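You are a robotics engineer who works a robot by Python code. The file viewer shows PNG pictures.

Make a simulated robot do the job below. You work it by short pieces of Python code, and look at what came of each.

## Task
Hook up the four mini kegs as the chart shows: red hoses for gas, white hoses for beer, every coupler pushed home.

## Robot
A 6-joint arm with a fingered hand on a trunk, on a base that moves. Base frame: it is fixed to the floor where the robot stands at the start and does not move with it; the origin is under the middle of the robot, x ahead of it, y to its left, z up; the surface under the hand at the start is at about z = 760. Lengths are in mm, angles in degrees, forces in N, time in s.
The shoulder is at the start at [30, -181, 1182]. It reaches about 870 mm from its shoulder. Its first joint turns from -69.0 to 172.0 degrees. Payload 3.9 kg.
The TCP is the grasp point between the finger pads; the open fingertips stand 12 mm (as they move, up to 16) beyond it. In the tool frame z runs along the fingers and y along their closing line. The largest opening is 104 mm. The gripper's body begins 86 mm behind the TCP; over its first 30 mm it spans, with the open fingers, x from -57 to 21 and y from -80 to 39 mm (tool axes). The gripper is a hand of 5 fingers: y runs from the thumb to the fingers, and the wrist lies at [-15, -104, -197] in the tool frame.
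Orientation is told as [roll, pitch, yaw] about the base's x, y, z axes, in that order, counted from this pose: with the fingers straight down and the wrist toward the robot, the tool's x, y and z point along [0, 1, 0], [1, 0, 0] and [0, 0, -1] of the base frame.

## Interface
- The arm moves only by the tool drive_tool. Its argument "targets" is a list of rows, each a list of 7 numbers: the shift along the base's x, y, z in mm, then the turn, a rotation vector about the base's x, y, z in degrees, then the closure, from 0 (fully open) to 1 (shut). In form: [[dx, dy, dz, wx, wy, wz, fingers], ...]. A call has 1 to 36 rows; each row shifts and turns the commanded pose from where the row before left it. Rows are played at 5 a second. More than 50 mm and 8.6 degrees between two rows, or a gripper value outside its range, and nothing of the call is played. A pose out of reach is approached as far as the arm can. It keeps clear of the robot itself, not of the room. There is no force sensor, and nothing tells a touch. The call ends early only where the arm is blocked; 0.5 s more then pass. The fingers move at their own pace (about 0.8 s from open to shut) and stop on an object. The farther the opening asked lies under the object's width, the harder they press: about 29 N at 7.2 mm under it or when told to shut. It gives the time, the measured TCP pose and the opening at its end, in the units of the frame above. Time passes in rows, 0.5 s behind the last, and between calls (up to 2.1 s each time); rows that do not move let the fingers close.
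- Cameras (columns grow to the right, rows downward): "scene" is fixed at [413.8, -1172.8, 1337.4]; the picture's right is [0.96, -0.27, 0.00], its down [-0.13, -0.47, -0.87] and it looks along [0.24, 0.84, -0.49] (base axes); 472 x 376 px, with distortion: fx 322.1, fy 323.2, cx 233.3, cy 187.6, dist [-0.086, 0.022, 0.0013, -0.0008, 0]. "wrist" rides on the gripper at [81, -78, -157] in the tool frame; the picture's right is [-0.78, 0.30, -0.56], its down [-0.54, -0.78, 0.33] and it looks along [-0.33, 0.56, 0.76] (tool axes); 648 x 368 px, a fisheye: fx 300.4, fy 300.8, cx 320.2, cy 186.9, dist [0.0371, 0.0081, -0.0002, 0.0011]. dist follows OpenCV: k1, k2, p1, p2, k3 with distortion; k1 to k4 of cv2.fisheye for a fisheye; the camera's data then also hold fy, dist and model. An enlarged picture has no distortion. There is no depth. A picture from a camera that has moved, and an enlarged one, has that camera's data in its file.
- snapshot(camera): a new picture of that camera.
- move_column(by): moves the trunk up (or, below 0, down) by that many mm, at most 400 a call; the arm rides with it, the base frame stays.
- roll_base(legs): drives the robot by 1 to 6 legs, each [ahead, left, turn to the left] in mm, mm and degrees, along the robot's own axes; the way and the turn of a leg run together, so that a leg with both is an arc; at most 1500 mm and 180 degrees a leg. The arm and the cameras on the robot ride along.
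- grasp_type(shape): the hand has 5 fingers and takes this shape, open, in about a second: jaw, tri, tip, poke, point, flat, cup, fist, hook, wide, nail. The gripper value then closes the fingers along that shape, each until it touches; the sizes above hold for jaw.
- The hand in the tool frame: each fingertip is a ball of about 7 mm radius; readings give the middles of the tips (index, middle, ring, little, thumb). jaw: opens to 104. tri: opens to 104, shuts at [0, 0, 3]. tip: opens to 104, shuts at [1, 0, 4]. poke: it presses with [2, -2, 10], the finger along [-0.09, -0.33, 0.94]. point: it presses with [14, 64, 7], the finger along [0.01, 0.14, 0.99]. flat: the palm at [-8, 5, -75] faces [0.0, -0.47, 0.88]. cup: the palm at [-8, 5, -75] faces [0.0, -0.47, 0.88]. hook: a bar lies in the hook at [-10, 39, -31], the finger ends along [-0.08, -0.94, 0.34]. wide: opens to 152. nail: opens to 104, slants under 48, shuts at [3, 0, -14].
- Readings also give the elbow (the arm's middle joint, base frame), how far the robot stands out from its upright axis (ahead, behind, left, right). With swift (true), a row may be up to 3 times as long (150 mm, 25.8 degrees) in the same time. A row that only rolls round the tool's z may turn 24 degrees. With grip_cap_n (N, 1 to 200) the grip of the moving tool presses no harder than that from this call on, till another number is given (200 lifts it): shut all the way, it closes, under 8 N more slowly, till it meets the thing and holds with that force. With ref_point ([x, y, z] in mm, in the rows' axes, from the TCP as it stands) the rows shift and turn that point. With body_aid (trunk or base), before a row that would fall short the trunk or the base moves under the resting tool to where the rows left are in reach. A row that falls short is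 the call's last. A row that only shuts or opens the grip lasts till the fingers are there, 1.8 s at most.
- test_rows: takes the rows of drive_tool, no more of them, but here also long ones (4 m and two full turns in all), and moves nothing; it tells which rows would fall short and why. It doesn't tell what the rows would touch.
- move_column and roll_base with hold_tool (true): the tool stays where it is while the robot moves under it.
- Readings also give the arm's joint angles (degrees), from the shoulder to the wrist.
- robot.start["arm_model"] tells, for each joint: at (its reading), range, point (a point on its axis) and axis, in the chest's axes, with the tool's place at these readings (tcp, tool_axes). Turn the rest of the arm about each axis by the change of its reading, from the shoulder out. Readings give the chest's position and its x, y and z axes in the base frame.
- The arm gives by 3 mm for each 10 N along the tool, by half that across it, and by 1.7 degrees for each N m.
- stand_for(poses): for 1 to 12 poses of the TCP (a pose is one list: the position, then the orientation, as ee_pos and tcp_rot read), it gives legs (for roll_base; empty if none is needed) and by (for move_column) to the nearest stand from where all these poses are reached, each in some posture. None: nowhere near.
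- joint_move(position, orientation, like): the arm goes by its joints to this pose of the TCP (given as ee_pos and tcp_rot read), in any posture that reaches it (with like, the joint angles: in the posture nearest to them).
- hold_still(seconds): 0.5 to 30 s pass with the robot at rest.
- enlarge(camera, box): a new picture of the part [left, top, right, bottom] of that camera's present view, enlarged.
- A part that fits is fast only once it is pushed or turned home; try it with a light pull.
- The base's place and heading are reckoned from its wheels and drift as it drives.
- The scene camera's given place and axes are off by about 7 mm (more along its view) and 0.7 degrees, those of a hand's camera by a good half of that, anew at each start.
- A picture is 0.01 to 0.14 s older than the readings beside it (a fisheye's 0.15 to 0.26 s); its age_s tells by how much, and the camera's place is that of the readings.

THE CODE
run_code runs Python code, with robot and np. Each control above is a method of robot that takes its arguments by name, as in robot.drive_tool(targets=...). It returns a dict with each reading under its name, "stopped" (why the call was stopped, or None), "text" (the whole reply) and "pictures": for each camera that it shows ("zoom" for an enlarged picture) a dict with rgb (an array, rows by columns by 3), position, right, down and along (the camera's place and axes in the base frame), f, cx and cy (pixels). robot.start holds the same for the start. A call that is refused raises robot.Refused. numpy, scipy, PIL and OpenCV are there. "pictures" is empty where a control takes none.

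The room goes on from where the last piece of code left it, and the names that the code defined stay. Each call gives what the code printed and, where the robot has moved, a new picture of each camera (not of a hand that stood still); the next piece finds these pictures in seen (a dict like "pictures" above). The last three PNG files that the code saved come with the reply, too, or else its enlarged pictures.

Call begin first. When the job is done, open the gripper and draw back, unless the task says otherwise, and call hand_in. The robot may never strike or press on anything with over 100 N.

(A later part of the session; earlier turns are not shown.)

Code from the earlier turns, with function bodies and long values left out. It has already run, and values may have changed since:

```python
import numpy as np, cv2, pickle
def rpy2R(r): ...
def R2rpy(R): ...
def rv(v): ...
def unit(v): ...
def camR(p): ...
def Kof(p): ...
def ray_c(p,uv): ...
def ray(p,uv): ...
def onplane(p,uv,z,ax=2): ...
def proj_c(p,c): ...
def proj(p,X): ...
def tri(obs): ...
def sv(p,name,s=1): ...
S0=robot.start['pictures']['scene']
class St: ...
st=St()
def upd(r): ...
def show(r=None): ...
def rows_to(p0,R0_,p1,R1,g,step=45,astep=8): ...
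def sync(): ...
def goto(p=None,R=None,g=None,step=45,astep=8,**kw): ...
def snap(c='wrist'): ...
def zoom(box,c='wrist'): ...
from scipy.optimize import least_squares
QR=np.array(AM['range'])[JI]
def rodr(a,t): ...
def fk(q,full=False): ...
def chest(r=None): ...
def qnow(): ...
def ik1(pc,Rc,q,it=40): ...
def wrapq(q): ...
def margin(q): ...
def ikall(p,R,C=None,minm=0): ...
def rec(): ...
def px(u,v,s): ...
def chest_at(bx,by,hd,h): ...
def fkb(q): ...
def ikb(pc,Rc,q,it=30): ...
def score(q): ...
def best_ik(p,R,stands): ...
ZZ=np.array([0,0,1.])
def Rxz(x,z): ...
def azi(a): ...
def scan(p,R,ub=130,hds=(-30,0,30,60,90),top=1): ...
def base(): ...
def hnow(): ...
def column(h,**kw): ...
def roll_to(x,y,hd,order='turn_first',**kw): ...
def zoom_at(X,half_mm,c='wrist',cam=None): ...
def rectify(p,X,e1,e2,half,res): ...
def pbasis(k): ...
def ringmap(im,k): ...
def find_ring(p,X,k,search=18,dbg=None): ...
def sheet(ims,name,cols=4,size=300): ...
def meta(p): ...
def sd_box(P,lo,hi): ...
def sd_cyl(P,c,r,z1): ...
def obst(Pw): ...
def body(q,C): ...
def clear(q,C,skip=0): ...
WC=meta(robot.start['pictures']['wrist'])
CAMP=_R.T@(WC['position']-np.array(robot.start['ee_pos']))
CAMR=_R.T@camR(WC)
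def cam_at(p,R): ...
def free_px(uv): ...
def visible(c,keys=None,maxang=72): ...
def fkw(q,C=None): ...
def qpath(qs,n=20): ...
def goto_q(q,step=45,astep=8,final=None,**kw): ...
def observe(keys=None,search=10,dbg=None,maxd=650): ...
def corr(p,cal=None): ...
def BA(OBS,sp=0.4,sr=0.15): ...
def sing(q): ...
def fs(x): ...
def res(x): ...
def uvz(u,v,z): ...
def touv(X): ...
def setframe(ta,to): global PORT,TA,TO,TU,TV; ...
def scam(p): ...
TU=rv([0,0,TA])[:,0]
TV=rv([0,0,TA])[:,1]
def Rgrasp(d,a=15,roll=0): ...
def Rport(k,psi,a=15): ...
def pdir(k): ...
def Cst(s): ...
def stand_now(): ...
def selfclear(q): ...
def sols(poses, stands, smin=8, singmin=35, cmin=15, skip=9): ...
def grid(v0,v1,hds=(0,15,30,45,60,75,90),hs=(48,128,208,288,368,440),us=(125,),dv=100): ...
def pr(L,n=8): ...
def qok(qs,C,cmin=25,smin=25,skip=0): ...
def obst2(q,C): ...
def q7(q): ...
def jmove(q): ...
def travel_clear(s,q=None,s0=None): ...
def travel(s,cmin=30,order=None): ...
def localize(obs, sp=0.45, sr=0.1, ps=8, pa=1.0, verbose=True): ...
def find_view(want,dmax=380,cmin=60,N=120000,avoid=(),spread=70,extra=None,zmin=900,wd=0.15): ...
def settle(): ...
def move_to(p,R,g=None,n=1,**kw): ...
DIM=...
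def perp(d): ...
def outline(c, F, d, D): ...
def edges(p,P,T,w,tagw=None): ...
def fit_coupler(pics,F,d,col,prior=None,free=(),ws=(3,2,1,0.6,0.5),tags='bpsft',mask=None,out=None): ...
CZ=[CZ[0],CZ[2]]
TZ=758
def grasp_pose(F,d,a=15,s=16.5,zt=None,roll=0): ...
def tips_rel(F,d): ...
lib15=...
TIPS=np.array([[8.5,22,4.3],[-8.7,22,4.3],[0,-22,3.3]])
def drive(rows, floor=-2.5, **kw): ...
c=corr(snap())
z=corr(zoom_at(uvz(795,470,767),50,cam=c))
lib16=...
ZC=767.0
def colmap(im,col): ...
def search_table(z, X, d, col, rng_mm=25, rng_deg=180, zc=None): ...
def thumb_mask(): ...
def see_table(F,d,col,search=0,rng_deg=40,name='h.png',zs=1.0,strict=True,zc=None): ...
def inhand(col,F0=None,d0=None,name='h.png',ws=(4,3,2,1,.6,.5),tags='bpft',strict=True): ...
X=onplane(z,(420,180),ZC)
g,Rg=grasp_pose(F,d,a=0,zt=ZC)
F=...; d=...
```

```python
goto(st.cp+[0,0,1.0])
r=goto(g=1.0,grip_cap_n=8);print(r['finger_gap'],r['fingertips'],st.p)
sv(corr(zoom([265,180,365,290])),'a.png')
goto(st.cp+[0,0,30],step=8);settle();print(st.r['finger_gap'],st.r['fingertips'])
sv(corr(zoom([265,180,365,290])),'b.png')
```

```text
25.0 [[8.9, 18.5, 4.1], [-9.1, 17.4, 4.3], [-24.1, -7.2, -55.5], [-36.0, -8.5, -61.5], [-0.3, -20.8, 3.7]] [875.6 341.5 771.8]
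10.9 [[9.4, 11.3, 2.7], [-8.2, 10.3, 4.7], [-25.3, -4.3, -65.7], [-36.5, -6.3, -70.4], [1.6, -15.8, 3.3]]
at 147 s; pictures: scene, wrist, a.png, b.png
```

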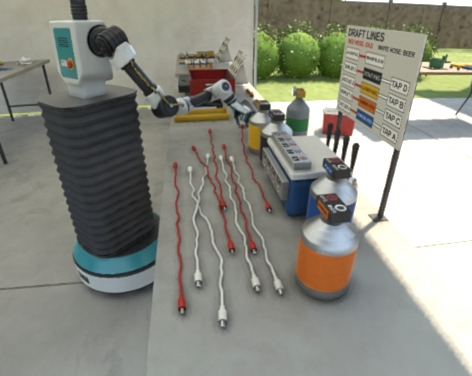

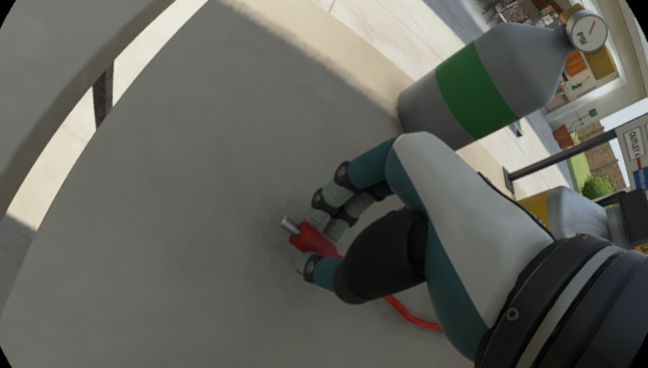

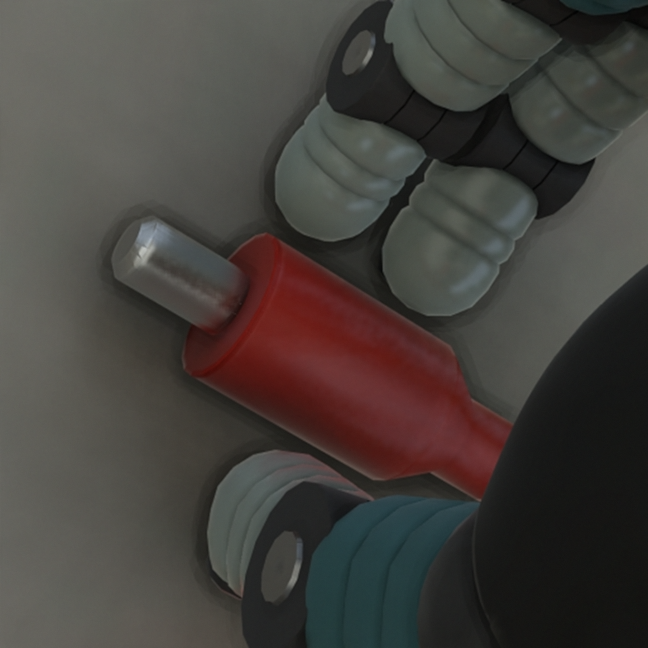

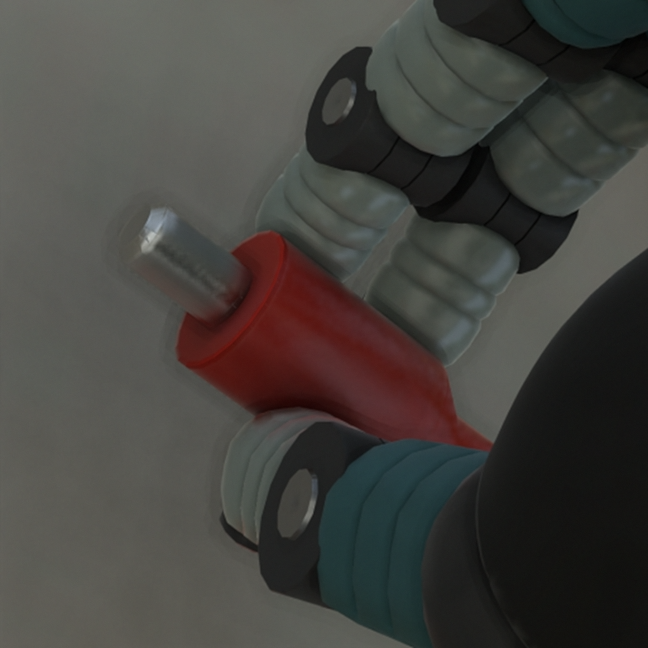

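```python
lib17=r'''
def outline(c,F,d,D):
    w=c-F; h=w@d; e=w-h*d; L=np.linalg.norm(e); e/=L; n=np.cross(d,e); P=[];T=[];G=[]
    def side(r,s0,s1,N,tag):
        for sg in (1,-1):
            o=r*(r/L*e+sg*np.sqrt(1-(r/L)**2)*n)
            for s in np.linspace(s0,s1,N): P.append(F+s*d+o);T.append(d);G.append(tag)
    def arc(r,s,a0,a1,N,tag):
        for a in np.radians(np.linspace(a0,a1,N)): P.append(F+s*d+r*(np.cos(a)*e+np.sin(a)*n));T.append(-np.sin(a)*e+np.cos(a)*n);G.append(tag)
    k=D['front']   # slope of the view on the front face, fixed during one round of the fit
    side(D['rb'],-1.5,-D['Lb']+1.5,18,'b'); side(D['rp'],1.5+9*abs(k),D['Lp']-2.0,9,'p'); side(D['rs'],-D['Lc']-1.5-8*abs(k),-D['Ls']+1.5,5,'s')
    arc(D['rb']-0.1,-0.15,-70,70,16,'f')
    if k>0.16: arc(D['rb']-0.1,-0.1,110,145,7,'g'); arc(D['rb']-0.1,-0.1,215,250,7,'g')
    arc(D['rp']-D['ch'],D['Lp'],*((125,235) if k>0.08 else (-55,55)),8,'t')
    if abs(k)<0.45:
        m=(D['rb']-D['rs'])/(D['Lc']-D['Lb']); a=np.arccos(np.clip(m*(k+0.17),-1,1))
        for sg in (1,-1):
            o=np.cos(a)*e+sg*np.sin(a)*n
            for t in (0.3,0.5,0.7): P.append(F-(D['Lb']+t*(D['Lc']-D['Lb']))*d+(D['rb']+t*(D['rs']-D['rb']))*o);T.append(unit(d+m*o));G.append('c')
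    return np.array(P),np.array(T),np.array(G)
def slope(c,F,d): w=c-F; h=w@d; return h/np.linalg.norm(w-h*d)
def fit_coupler(pics,F,d,col,prior=None,free=(),ws=(3,2,1,0.6,0.5),tags='bpsftgc',mask=None,out=None):
    D=dict(DIM[col]); F=np.array(F,float); d=unit(d)
    for w in ws:
        E=[]
        for p in pics:
            Dp=dict(D,front=slope(p['position'],F,d))
            P,T,G=outline(p['position'],F,d,Dp); e,n,ok,sc=edges(p,P,T,w); ok&=np.isin(G,list(tags))
            if w>1.5: ok&=G!='g'
            if mask: ok&=mask(p,P)
            E.append((e,n,ok,sc,Dp['front']))
        a,b=perp(d)
        def unp(x): return F+x[:3],unit(d+np.radians(x[3])*a+np.radians(x[4])*b),dict(D,**{k:D[k]+v for k,v in zip(free,x[5:])})
        def res(x):
            F1,d1,D1=unp(x); o=[]
            for p,(e,n,ok,sc,fr) in zip(pics,E):
                P,_,_=outline(p['position'],F1,d1,dict(D1,front=fr)); o.append((((proj(p,P)-e)*n).sum(1)/sc)[ok]/(0.12*max(1,w)))
            o.append(x[:3]/10);o.append(x[3:5]/10);o.append(x[5:]/1.0)
            if prior: o.append(np.atleast_1d(prior(F1,d1,D1)))
            return np.concatenate(o)
        n=sum(e[2].sum() for e in E)
        def loss(z):
            rho=np.array([np.log1p(z),1/(1+z),-1/(1+z)**2]); rho[0,n:]=z[n:];rho[1,n:]=1;rho[2,n:]=0; return rho
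        s=least_squares(res,np.zeros(5+len(free)),loss=loss,max_nfev=12); F,d,D=unp(s.x)
    r=np.abs(s.fun[:n])*0.12
    if out is not None:
        for p,(e,nn,ok,sc,fr) in zip(pics,E):
            im=p['rgb'].copy(); P,_,_=outline(p['position'],F,d,dict(D,front=fr))
            for u in e[ok]: cv2.circle(im,tuple(np.round(u*8).astype(int)),12,(255,255,0),-1,cv2.LINE_AA,3)
            for u in proj(p,P): cv2.circle(im,tuple(np.round(u*8).astype(int)),10,(0,255,0),-1,cv2.LINE_AA,3)
            out.append(im)
    return F,d,D,(int(n),int((r<0.15).sum()),round(float(np.median(r)),3) if n else 9)
'''
open('lib17.py','w').write(lib17); exec(lib17)
for c_ in 'rw': DIM[c_].update(ch=0.9,rb=9,rs=5,Lb=27,Lc=32,Ls=41,Lp=13.3)
ims=[]
for z in CZ:
    F1,d1,D,qq=fit_coupler([z],uvz(785.8,484,767),TV,'r',free=('Lp','Lb','Lc','rp','rs'),ws=(2,2,1,1,.6,.5),out=ims,prior=lambda F,d,D:[d[2]/0.003])
    print(touv(F1),{k:round(float(v),2) for k,v in D.items()},qq)
sheet(ims,'a.png',cols=2,size=648)
```

```text
[785.69 483.9  766.16] {'rb': 9.0, 'Lb': 26.13, 'rp': 2.4, 'Lp': 13.86, 'rs': 4.99, 'Lc': 32.11, 'Ls': 41.0, 'ch': 0.9} (94, 92, 0.039)
[785.28 483.8  768.58] {'rb': 9.0, 'Lb': 26.04, 'rp': 4.01, 'Lp': 12.79, 'rs': 4.87, 'Lc': 31.84, 'Ls': 41.0, 'ch': 0.9} (91, 87, 0.01)
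[786.06 483.81 767.34] {'rb': 9.0, 'Lb': 26.94, 'rp': 4.02, 'Lp': 12.91, 'rs': 5.47, 'Lc': 29.36, 'Ls': 41.0, 'ch': 0.9} (84, 82, 0.015)
[785.82 485.36 766.27] {'rb': 9.0, 'Lb': 26.41, 'rp': 3.95, 'Lp': 13.2, 'rs': 4.97, 'Lc': 32.55, 'Ls': 41.0, 'ch': 0.9} (94, 93, 0.005)
at 147 s; pictures: a.png
```

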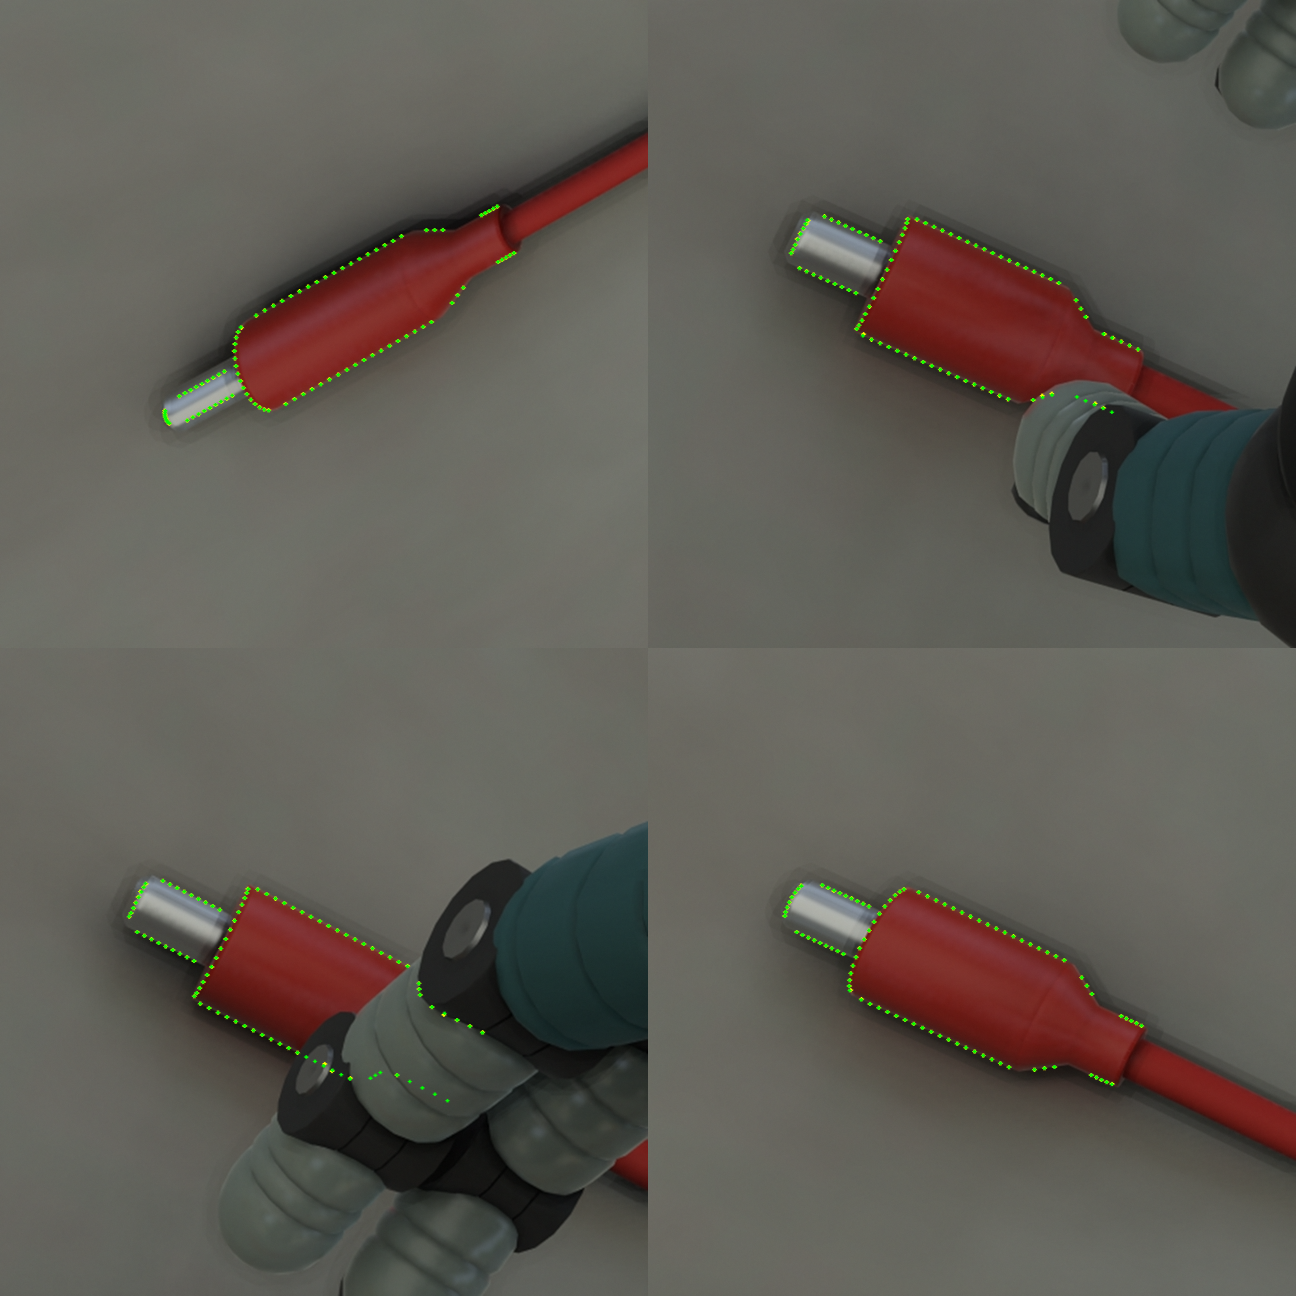

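```python
for c_ in 'rw': DIM[c_].update(Lb=26.2,Lc=32.2,Lp=13.5)
import inspect
src=lib16[lib16.index('def inhand'):].replace("tags='bpft'","tags='bpftgc'"); exec(src)
ims=[]
ims.append(inhand('r',np.array([16,-2,3.]),unit([1,0,-0.15]),name=None,strict=False))
upd(robot.hold_still(seconds=2))
ims.append(inhand('r',name=None,strict=False));print(st.r['fingertips'])
goto(g=1.0,grip_cap_n=15);settle()
ims.append(inhand('r',name=None,strict=False));print(st.r['fingertips'])
sheet(ims,'a.png',cols=3,size=600)
```

```text
inhand F [12.56  2.05  7.04] tip [25.93  3.71  7.81] tilt 3.3 yaw 7.1 (63, 49, 0.063) gap 10.9
inhand F [14.19  1.02  5.89] tip [27.65  2.03  5.69] tilt -0.8 yaw 4.3 (77, 66, 0.05) gap 10.1
[[8.2, 11.1, 3.9], [-8.8, 9.7, 4.3], [-25.3, -4.3, -65.7], [-36.5, -6.3, -70.4], [0.7, -17.0, 3.2]]
inhand F [14.11  1.54  6.18] tip [27.56  2.61  6.13] tilt -0.2 yaw 4.5 (77, 66, 0.06) gap 10.3
[[8.4, 11.5, 3.7], [-8.8, 9.7, 4.3], [-25.3, -4.3, -65.7], [-36.5, -6.3, -70.4], [1.6, -15.9, 3.1]]
at 150 s; pictures: scene, wrist, a.png
```

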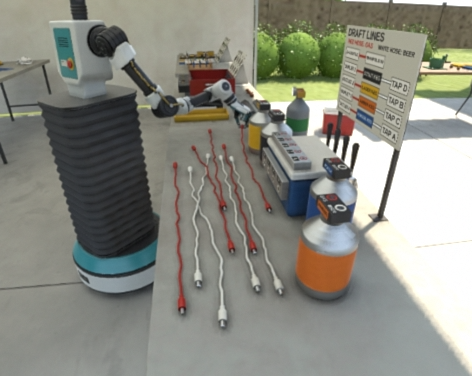

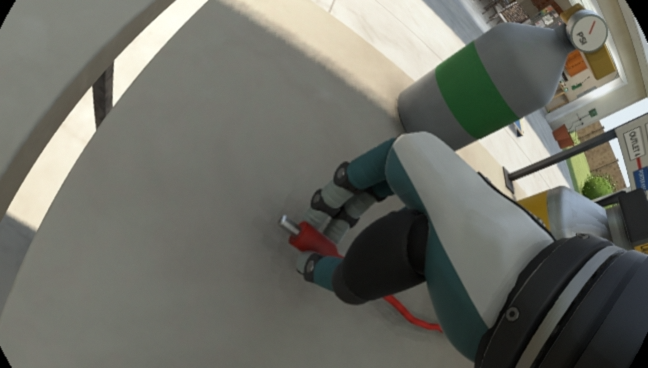

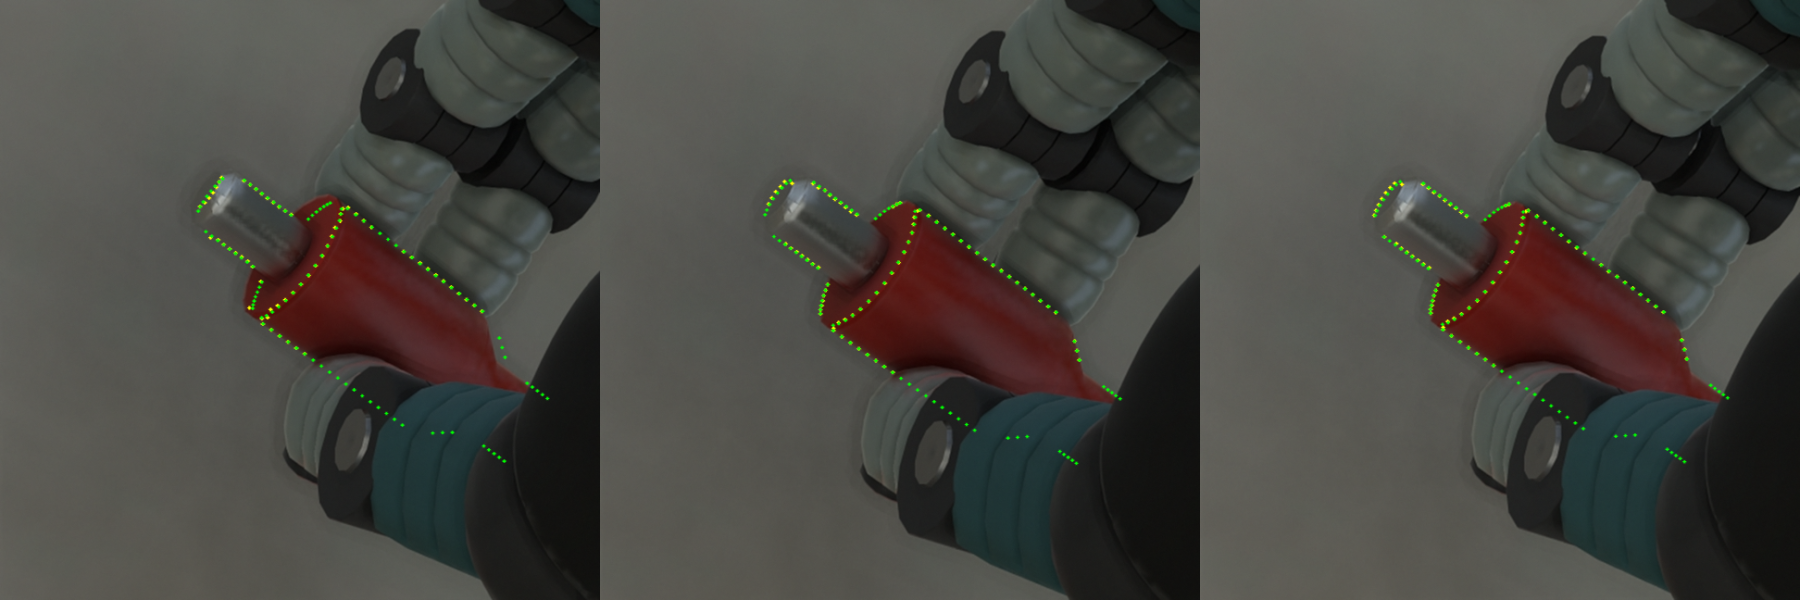

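```python
goto(g=1.0,grip_cap_n=30);settle()
im=inhand('r',name=None,strict=False);print(st.r['fingertips'])
z=st.hz
for t in np.array(st.r['fingertips'])[[0,1,4]]:
    X=st.p+st.R@t; u=proj(z,X); r=np.linalg.norm(proj(z,X+7*camR(z)[:,0])-u)
    cv2.circle(im,tuple(u.round().astype(int)),int(r),(0,200,255),1)
sv(im,'a.png',1.5)
uv=proj(scam(S0),st.p);zs=scam(zoom([uv[0]-25,uv[1]-25,uv[0]+25,uv[1]+15],'scene'));sv(zs,'b.png',2.5)
```

```text
inhand F [13.65  2.37  6.39] tip [27.    4.34  6.68] tilt 1.3 yaw 8.4 (76, 61, 0.053) gap 8.4
[[6.4, 10.3, 4.2], [-9.1, 8.7, 2.7], [-25.3, -4.3, -65.7], [-36.8, -5.3, -70.3], [1.6, -15.9, 3.1]]
at 151 s; pictures: scene, wrist, a.png, b.png
```

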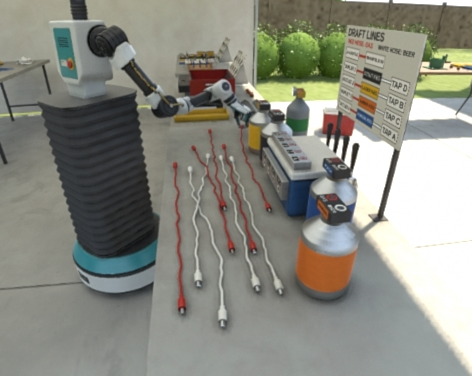

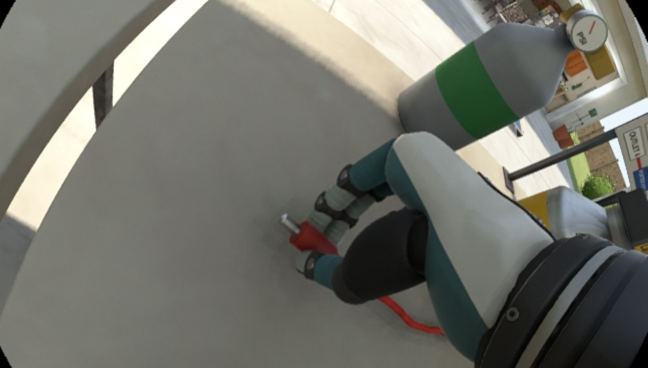

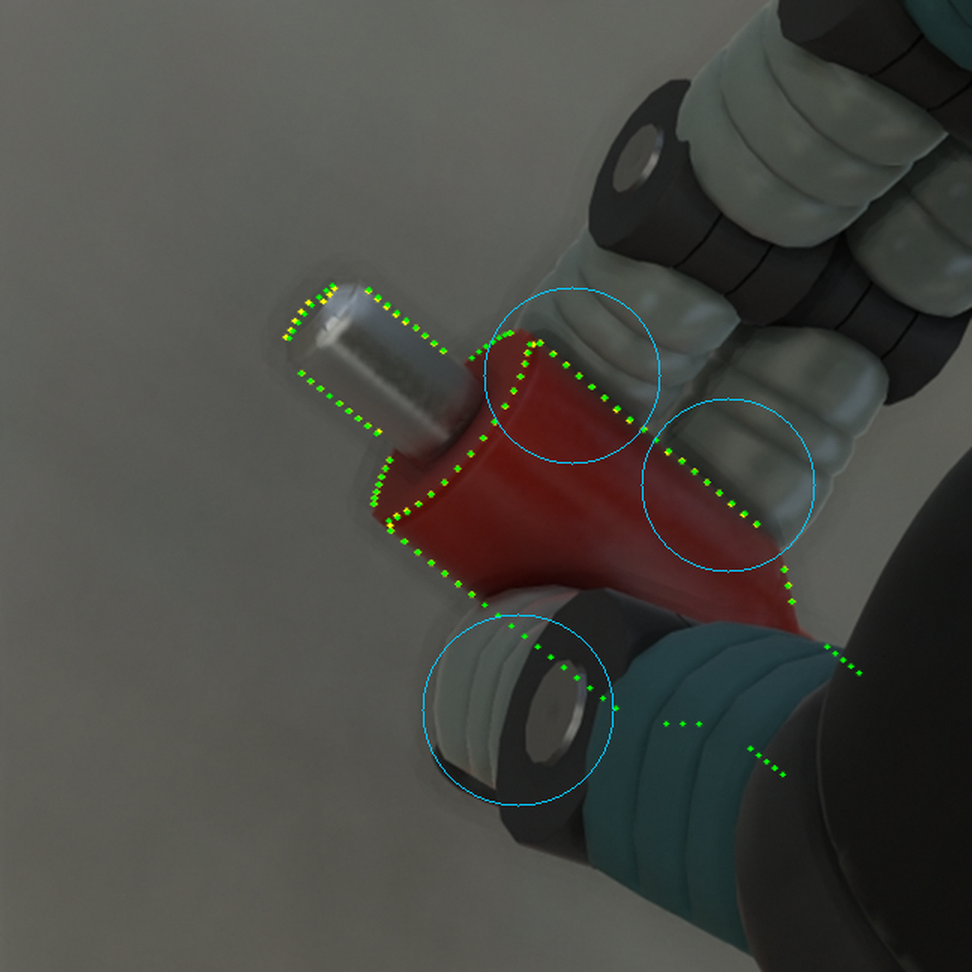

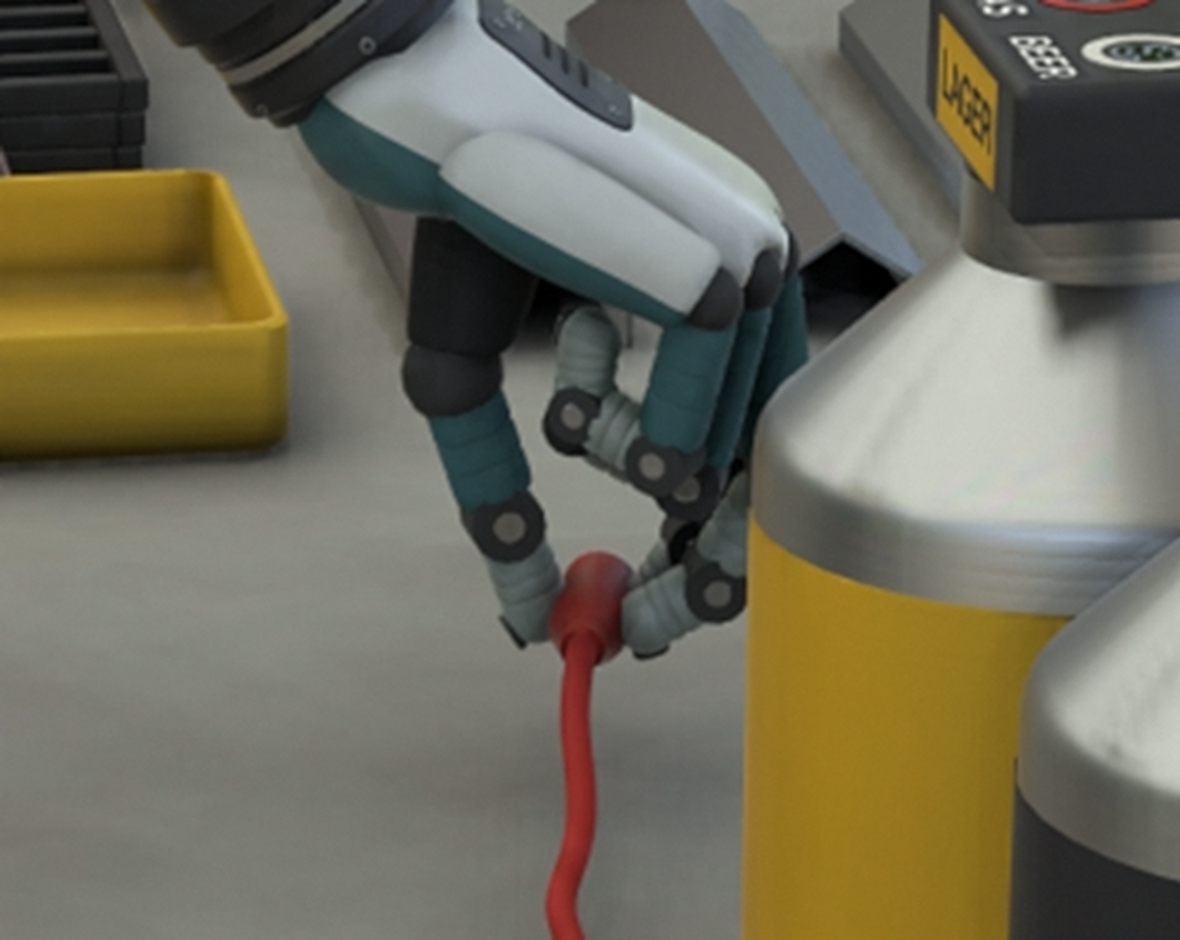

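```python
lib18=r'''
def inhand(col,F0=None,d0=None,name='h.png',strict=True,quick=False):
    c=corr(snap()); F0=st.Ft if F0 is None else F0; d0=st.dt if d0 is None else d0
    F=st.p+st.R@F0; d=st.R@d0; z=corr(zoom_at(F-5*d,36,cam=c)); best=None; mask=thumb_mask(); P0,R_=st.p.copy(),st.R.copy()
    def prior(F,d,D):
        T=R_.T@(F-16*d-P0); return np.array([T[1]/2.5,(T[2]-5)/6])
    def run(F,d,ws):
        nonlocal best
        ims=[]; r=fit_coupler([z],F,d,col,ws=ws,out=ims,mask=mask,prior=prior); sc=r[3][1]-100*r[3][2]
        if best is None or sc>best[2]: best=(r,ims[0],sc)
    run(F,d,(3,2,1,.6,.5)); run(F,d,(1.4,1,.6,.5))
    if best[0][3][1]<0.8*best[0][3][0] or best[0][3][1]<45:
        for sh,rot in [(-4,0),(4,0),(0,12),(0,-12),(-4,12),(4,-12),(-4,-12),(4,12),(0,25),(0,-25)]:
            d1=rv(st.R[:,1]*rot)@d; run(F-16*d+16*d1+sh*st.R[:,2],d1,(4,3,2,1,.6,.5))
    F,d=best[0][:2]; ax=unit(np.cross(d,z['position']-F))
    for rot in (-6,-3,3,6): run(F,rv(ax*rot)@d,(1.4,1,.6,.5))
    (F,d,D,qq),im,_=best; Ft=st.R.T@(F-st.p); dt=st.R.T@d; st.hz=z
    print('inhand F',Ft,'tip',Ft+13.5*dt,'tilt',round(np.degrees(np.arctan2(dt[2],dt[0])),1),'yaw',round(np.degrees(np.arcsin(dt[1])),1),qq,'gap',st.r['finger_gap'])
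    if name: sv(im,name)
    ok=qq[1]>=35 and np.linalg.norm(Ft-16*dt-[0,0,4])<12
    if strict: assert ok,'bad in-hand fit'
    if ok: st.Ft,st.dt=Ft,dt
    return im
def see_table(F,d,col,search=0,rng_deg=40,name='h.png',zs=1.0,strict=True,zc=None,ds=0.012):
    zc=zc or ZC
    c=corr(snap()); z=corr(zoom_at(F-12*d,40+search,cam=c)); ims=[]; sc=0
    if search: F,d,sc=search_table(z,F-14*d,d,col,search,rng_deg,zc)
    F1,d1,D,qq=fit_coupler([z],F,d,col,ws=(3,2,1,.6,.5),out=ims,mask=thumb_mask(),prior=lambda F,d,D:np.array([(F[2]-zc)/zs,d[2]/ds]))
    print('table F',touv(F1),'az',round(np.degrees(np.arctan2(d1@TV,d1@TU)),1),'dz',round(d1[2],2),qq,'score',round(float(sc),2)); st.im=ims[0]
    if name: sv(ims[0],name)
    if strict: assert qq[1]>=35 and abs(F1[2]-zc)<4 and np.linalg.norm(F1-F)<8,'bad fit'
    return F1,d1
def grasp_pose(F,d,a=8,s=18.5):
    # TCP over the axis; the lowest fingertip just reaches the table
    R=Rgrasp(d,a); d=unit([d[0],d[1],0]); T=np.array(F)-s*d; T[2]=ZC+0.3+8.5*np.sin(np.radians(a))
    return T-R@[0,0,4.5],R
def pick(F,d,col,a=8,s=18.5,go=0.65,lift=35,dz=0):
    g,Rg=grasp_pose(F,d,a,s); g=g+[0,0,dz]
    move_to(g+[0,0,30],Rg,go); sync(); goto(g+[0,0,9],Rg,step=12); settle()
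    F,d=see_table(F,d,col,name=None,zc=ZC+dz,ds=0.012 if dz==0 else 0.1); ims=[st.im]
    g,Rg=grasp_pose(F,d,a,s); g=g+[0,0,dz]; g[2]+=np.clip(F[2]-ZC-dz,-1,1)*0.5
    sync(); goto(g+[0,0,3],Rg); goto(g,Rg); print('down',st.p-g)
    st.Ft=st.R.T@(F-st.p); st.dt=st.R.T@d
    goto(g=0.76); r=drive([[0,0,0,0,0,0,1.0]],grip_cap_n=10)
    for i in range(4):
        if st.r['finger_gap']<14: break
        drive([[0,0,0,0,0,0,1.0]]*3)
    print('closed',st.r['finger_gap'],st.p-g)
    goto(st.cp+[0,0,lift],step=8); drive([[0,0,0,0,0,0,1.0]]*2,grip_cap_n=25); settle()
    assert st.r['finger_gap']>5,'empty hand'
    ims.append(inhand(col,name=None,strict=False)); print(st.r['fingertips']); sheet(ims,'h.png',cols=2,size=560)
'''
open('lib18.py','w').write(lib18); exec(lib18)
goto(st.cp+[0,0,-27],step=8);goto(g=0.65);F=st.p+st.R@st.Ft;d=st.R@st.dt
goto(st.cp+[0,0,30],step=15);settle()
F,d=see_table(F,d,'r',search=12)
pick(F,d,'r')
```

```text
table F [819.67 479.63 766.87] az 76.7 dz -0.03 (99, 86, 0.03) score 0.85
table F [819.58 479.81 769.22] az 77.2 dz -0.01 (108, 99, 0.026) score 0.0
down [ 1.22  1.04 -0.64]
closed 12.2 [ 1.22  1.04 -0.54]
inhand F [17.12  1.66  9.74] tip [30.47  0.98 11.64] tilt 8.1 yaw -2.9 (86, 65, 0.04) gap 10.6
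[[8.1, 12.9, 3.6], [-9.8, 14.6, 4.1], [-24.8, -3.9, -66.3], [-37.1, -5.1, -70.9], [-0.8, -12.2, 4.0]]
at 165 s; pictures: scene, wrist, h.png
```

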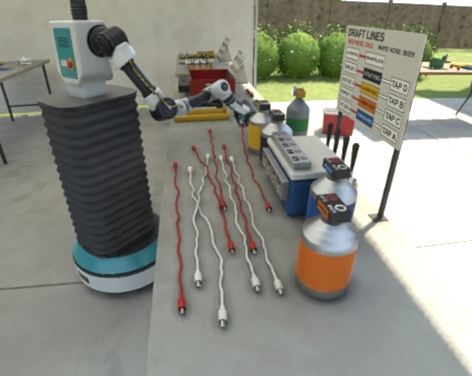

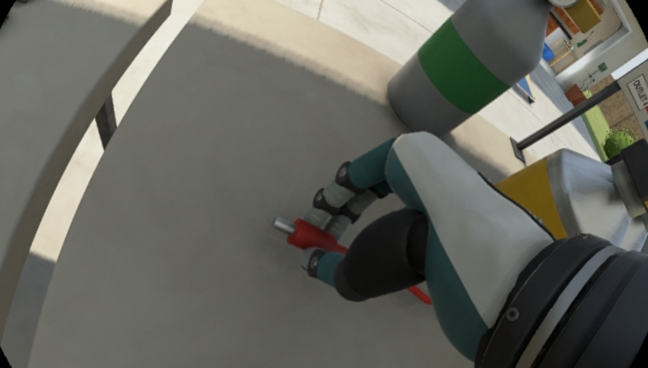

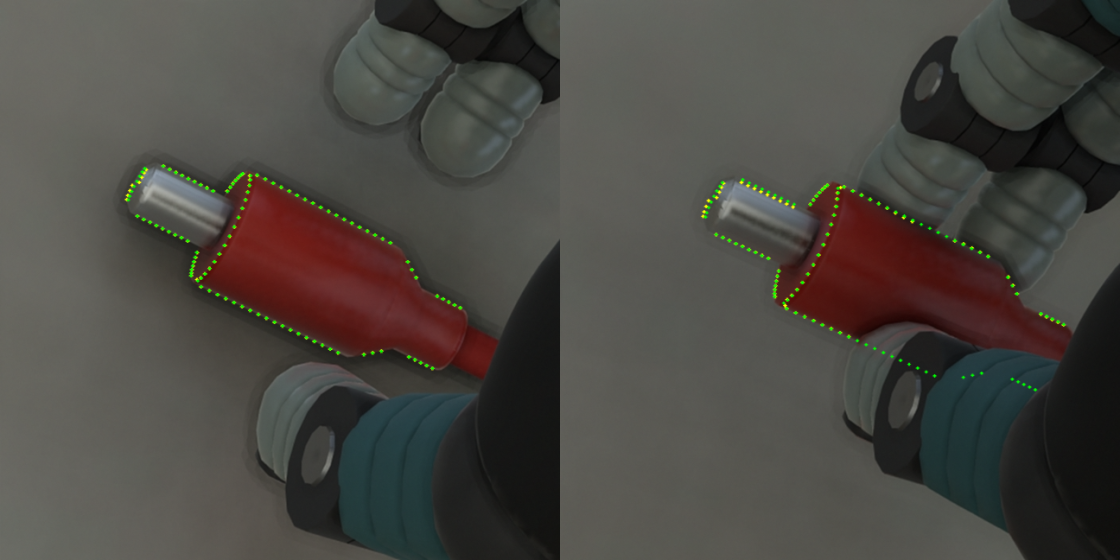

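```python
lib19=r'''
def free_ik(p,q0,C=None,pin=None,wpin=1.0,qref=None,wq=1.0):
    # TCP position exact, joints near qref, pin (tool x) near a wanted direction
    C=C or chest(); qref=q0 if qref is None else qref; sg=np.sign(q0[4])
    def res(q):
        P,R=fkw(q,C); m=np.minimum(q-QR[:,0],QR[:,1]-q)
        o=[(P-p)/1.0,wq*(q-qref)/np.array([40,40,40,50,40,80.]),np.maximum(0,20-m)/3,[max(0,25-sg*q[4])/3,max(0,38-q[2])/3,max(0,8-q[1])/3,max(0,55-sing(q)[0])/5]]
        if pin is not None: o.append(wpin*(R[:,0]-unit(pin)))
        return np.concatenate(o)
    s=least_squares(res,q0,max_nfev=60); return s.x
def plan_free(pts,q0=None,C=None,**kw):
    q=qnow() if q0 is None else q0; C=C or chest(); out=[]
    for p in pts:
        q1=free_ik(uvz(*p),q,C,**kw); P,R=fkw(q1,C)
        print(q1.round(),touv(P).round(),'pin',(R[:,0]@np.array([TU,TV,ZZ]).T).round(1),np.round(qok([q,q1],C,skip=3)));out.append(q1);q=q1
    return out
'''
open('lib19.py','w').write(lib19); exec(lib19)
goto(uvz(770,450,950),step=25)
column(440);show()
qs=plan_free([(750,430,1200),(750,430,1400),(750,440,1600)],pin=TV+ZZ*0.3,wpin=3)
```

```text
{'clock': 169.0, 'ee_pos': [826.6, 335.2, 1043.6], 'tcp_rot': [8.0, 0.2, -21.4], 'finger_gap': 9.9, 'joint angles': [20.5, 25.4, 0.0, 104.6, -1.5, -98.0, 56.4], 'robot x, y, heading': [175.9, 389.5, 36.2]}
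[ 20.  25. 124. -23. -95.  50.] [ 750.  430. 1200.] pin [0.1 1.  0.2] [168.  93. 135.]
[ 45.  19. 124. -33. -92.  34.] [ 750.  430. 1400.] pin [0.1 1.  0.3] [242.  93. 135.]
[ 69.  15. 113. -33. -75.  22.] [ 750.  440. 1600.] pin [-0.1  1.   0.3] [313. 104. 160.]
at 169 s; pictures: scene, wrist
```

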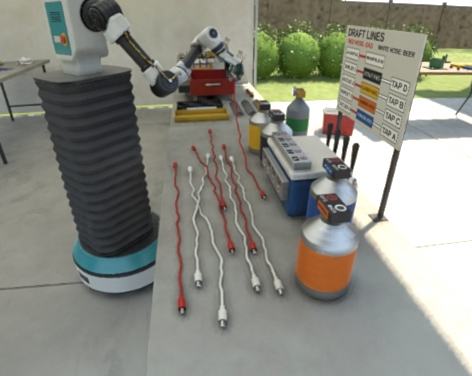

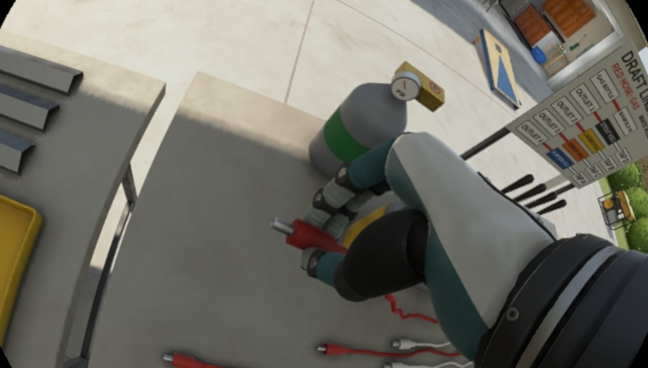

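```python
for q in qs[:2]: goto_q(q,step=25);print(st.r['finger_gap'])
sv(zoom([160,0,330,230],'scene'),'a.png',2)
goto_q((qs[1]+qs[2])/2,step=20);settle();show()
sv(zoom([160,0,330,230],'scene'),'b.png',2)
inhand('r',strict=False)
```

```text
10.1
8.7
{'clock': 178.1, 'ee_pos': [816.2, 325.3, 1495.4], 'tcp_rot': [33.8, -56.7, -37.1], 'finger_gap': 9.4, 'joint angles': [56.7, 15.9, 0.0, 118.6, -34.2, -83.7, 27.2], 'robot x, y, heading': [175.9, 389.5, 36.2]}
inhand F [26.84 -9.84 -7.08] tip [ 39.72 -12.26  -3.82] tilt 14.2 yaw -10.3 (66, 40, 0.097) gap 9.4
at 179 s; pictures: scene, wrist, a.png, b.png, h.png
```

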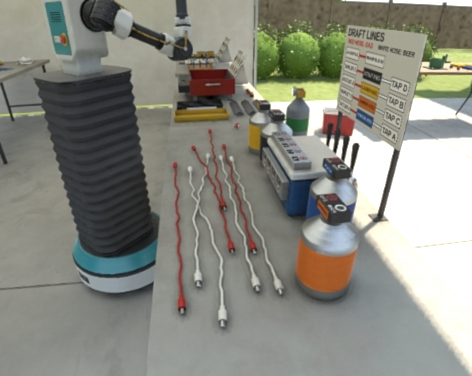

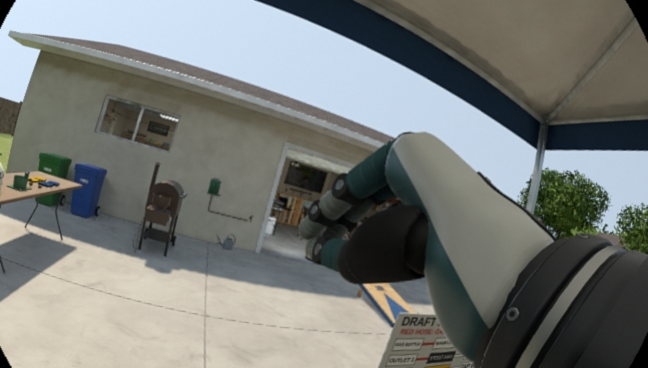

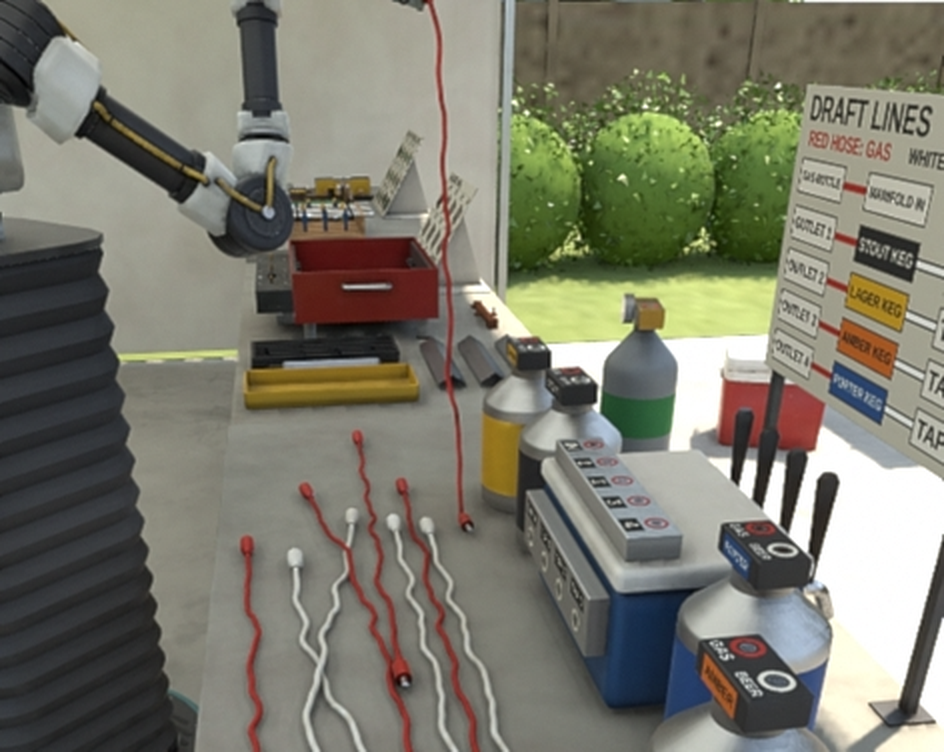

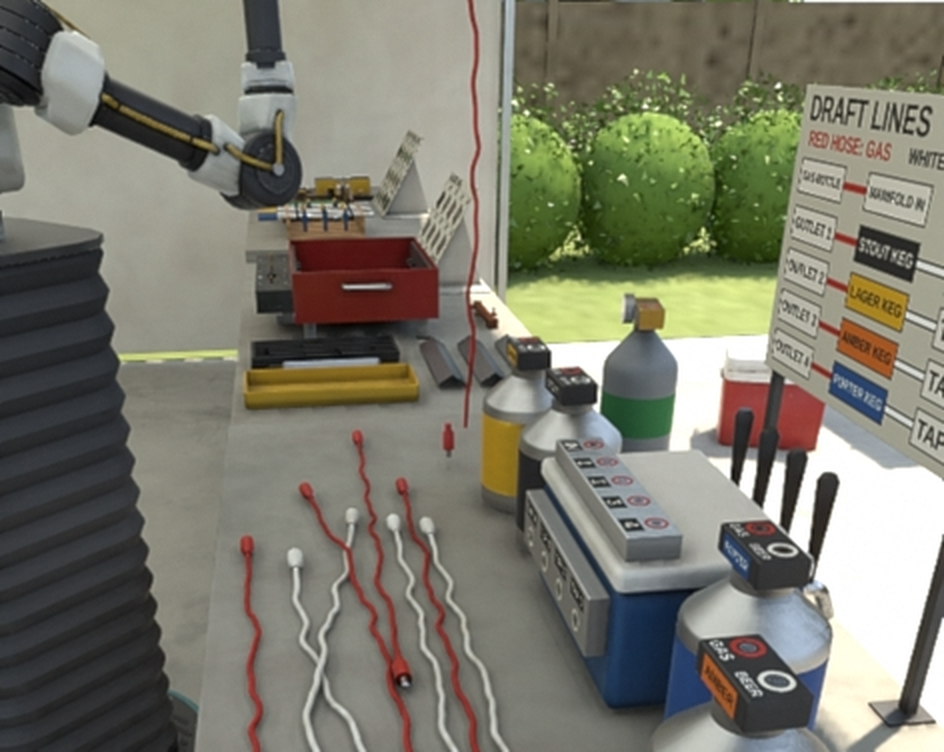

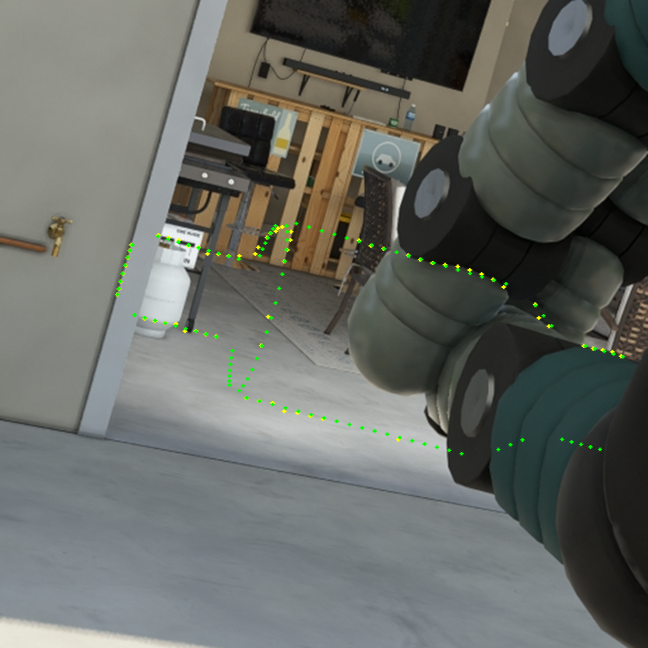

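```python
upd(robot.hold_still(seconds=2));show();print(st.r['fingertips'])
sv(zoom([160,0,330,230],'scene'),'b.png',2)
sv(zoom([230,150,420,330]),'a.png')
```

```text
{'clock': 183.3, 'ee_pos': [816.1, 325.4, 1495.6], 'tcp_rot': [33.8, -56.7, -37.1], 'finger_gap': 0.1, 'joint angles': [56.7, 16.0, 0.0, 118.6, -34.2, -83.6, 27.2], 'robot x, y, heading': [175.9, 389.5, 36.2]}
[[8.1, 2.8, 2.9], [-9.5, 5.1, 3.0], [-24.8, -3.9, -66.3], [-36.2, -5.3, -70.0], [-0.7, 1.8, 0.9]]
at 183 s; pictures: scene, wrist, b.png, a.png
```

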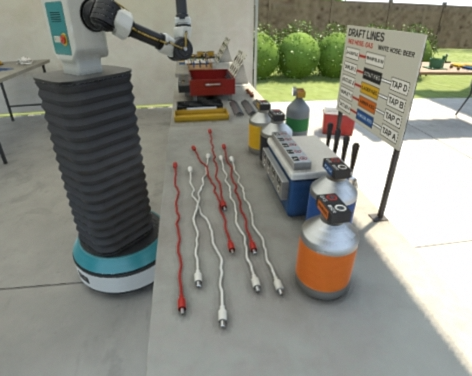

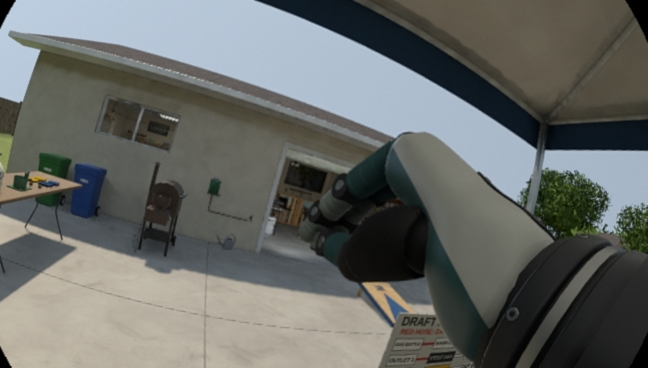

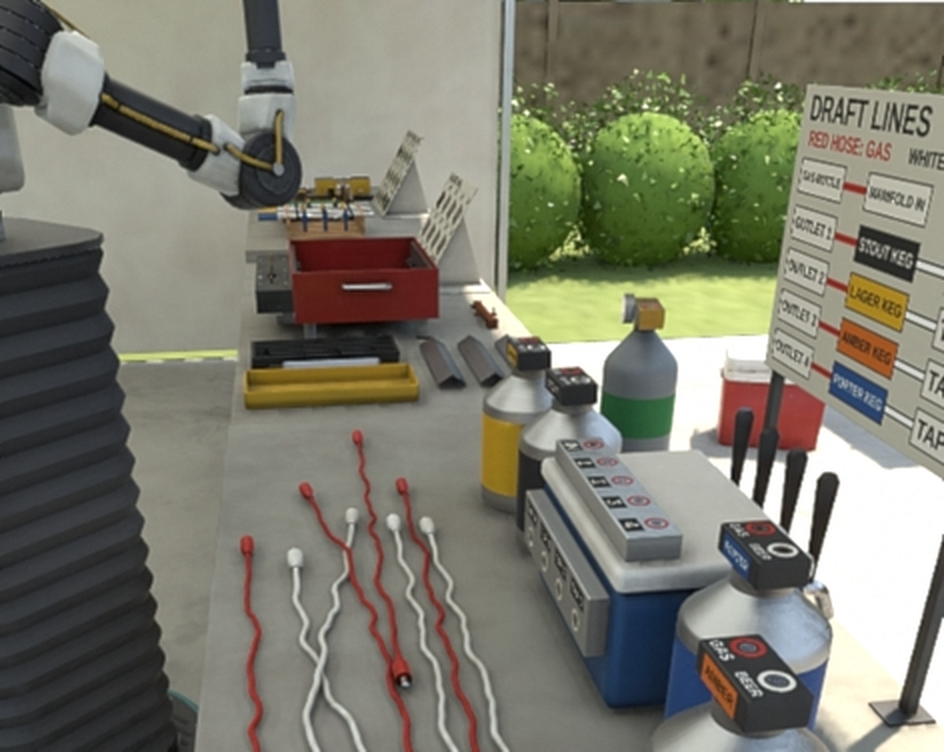

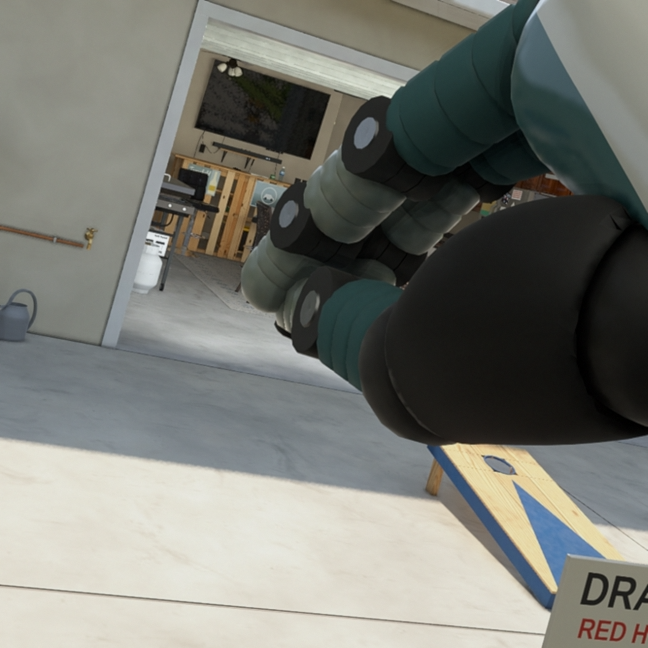

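```python
goto(g=0.5)
def look_ik(target,campos,px=(170,150),q0=None,C=None,wp=0.03):
    C=C or chest(); q0=qnow() if q0 is None else q0; dc=ray_c(WC,px)[0]; sg=np.sign(q0[4])
    def res(q):
        P,R=fkw(q,C); c=P+R@CAMP; m=np.minimum(q-QR[:,0],QR[:,1]-q)
        return np.concatenate([(R@CAMR@dc-unit(target-c))*30,(c-campos)*wp,(q-q0)/np.array([50,50,50,60,50,90.]),np.maximum(0,15-m)/3,[max(0,25-sg*q[4])/3,max(0,35-q[2])/3,max(0,8-q[1])/3,max(0,55-sing(q)[0])/5]])
    return least_squares(res,q0,max_nfev=80).x
q=look_ik(uvz(1000,380,760),uvz(850,420,1400));P,R=fkw(q);print(q,touv(P),touv(P+R@CAMP),qok([qnow(),q],chest()))
goto_q(q);settle();sv(snap(),'a.png',2)
```

```text
[  75.04   36.85   47.14   -4.09 -100.43   -5.11] [ 909.66  310.87 1247.48] [ 845.76  420.51 1392.82] (np.float64(214.63208780795176), np.float64(66.53717505160675), np.float64(163.84280051407896))
at 188 s; pictures: scene, wrist, a.png
```

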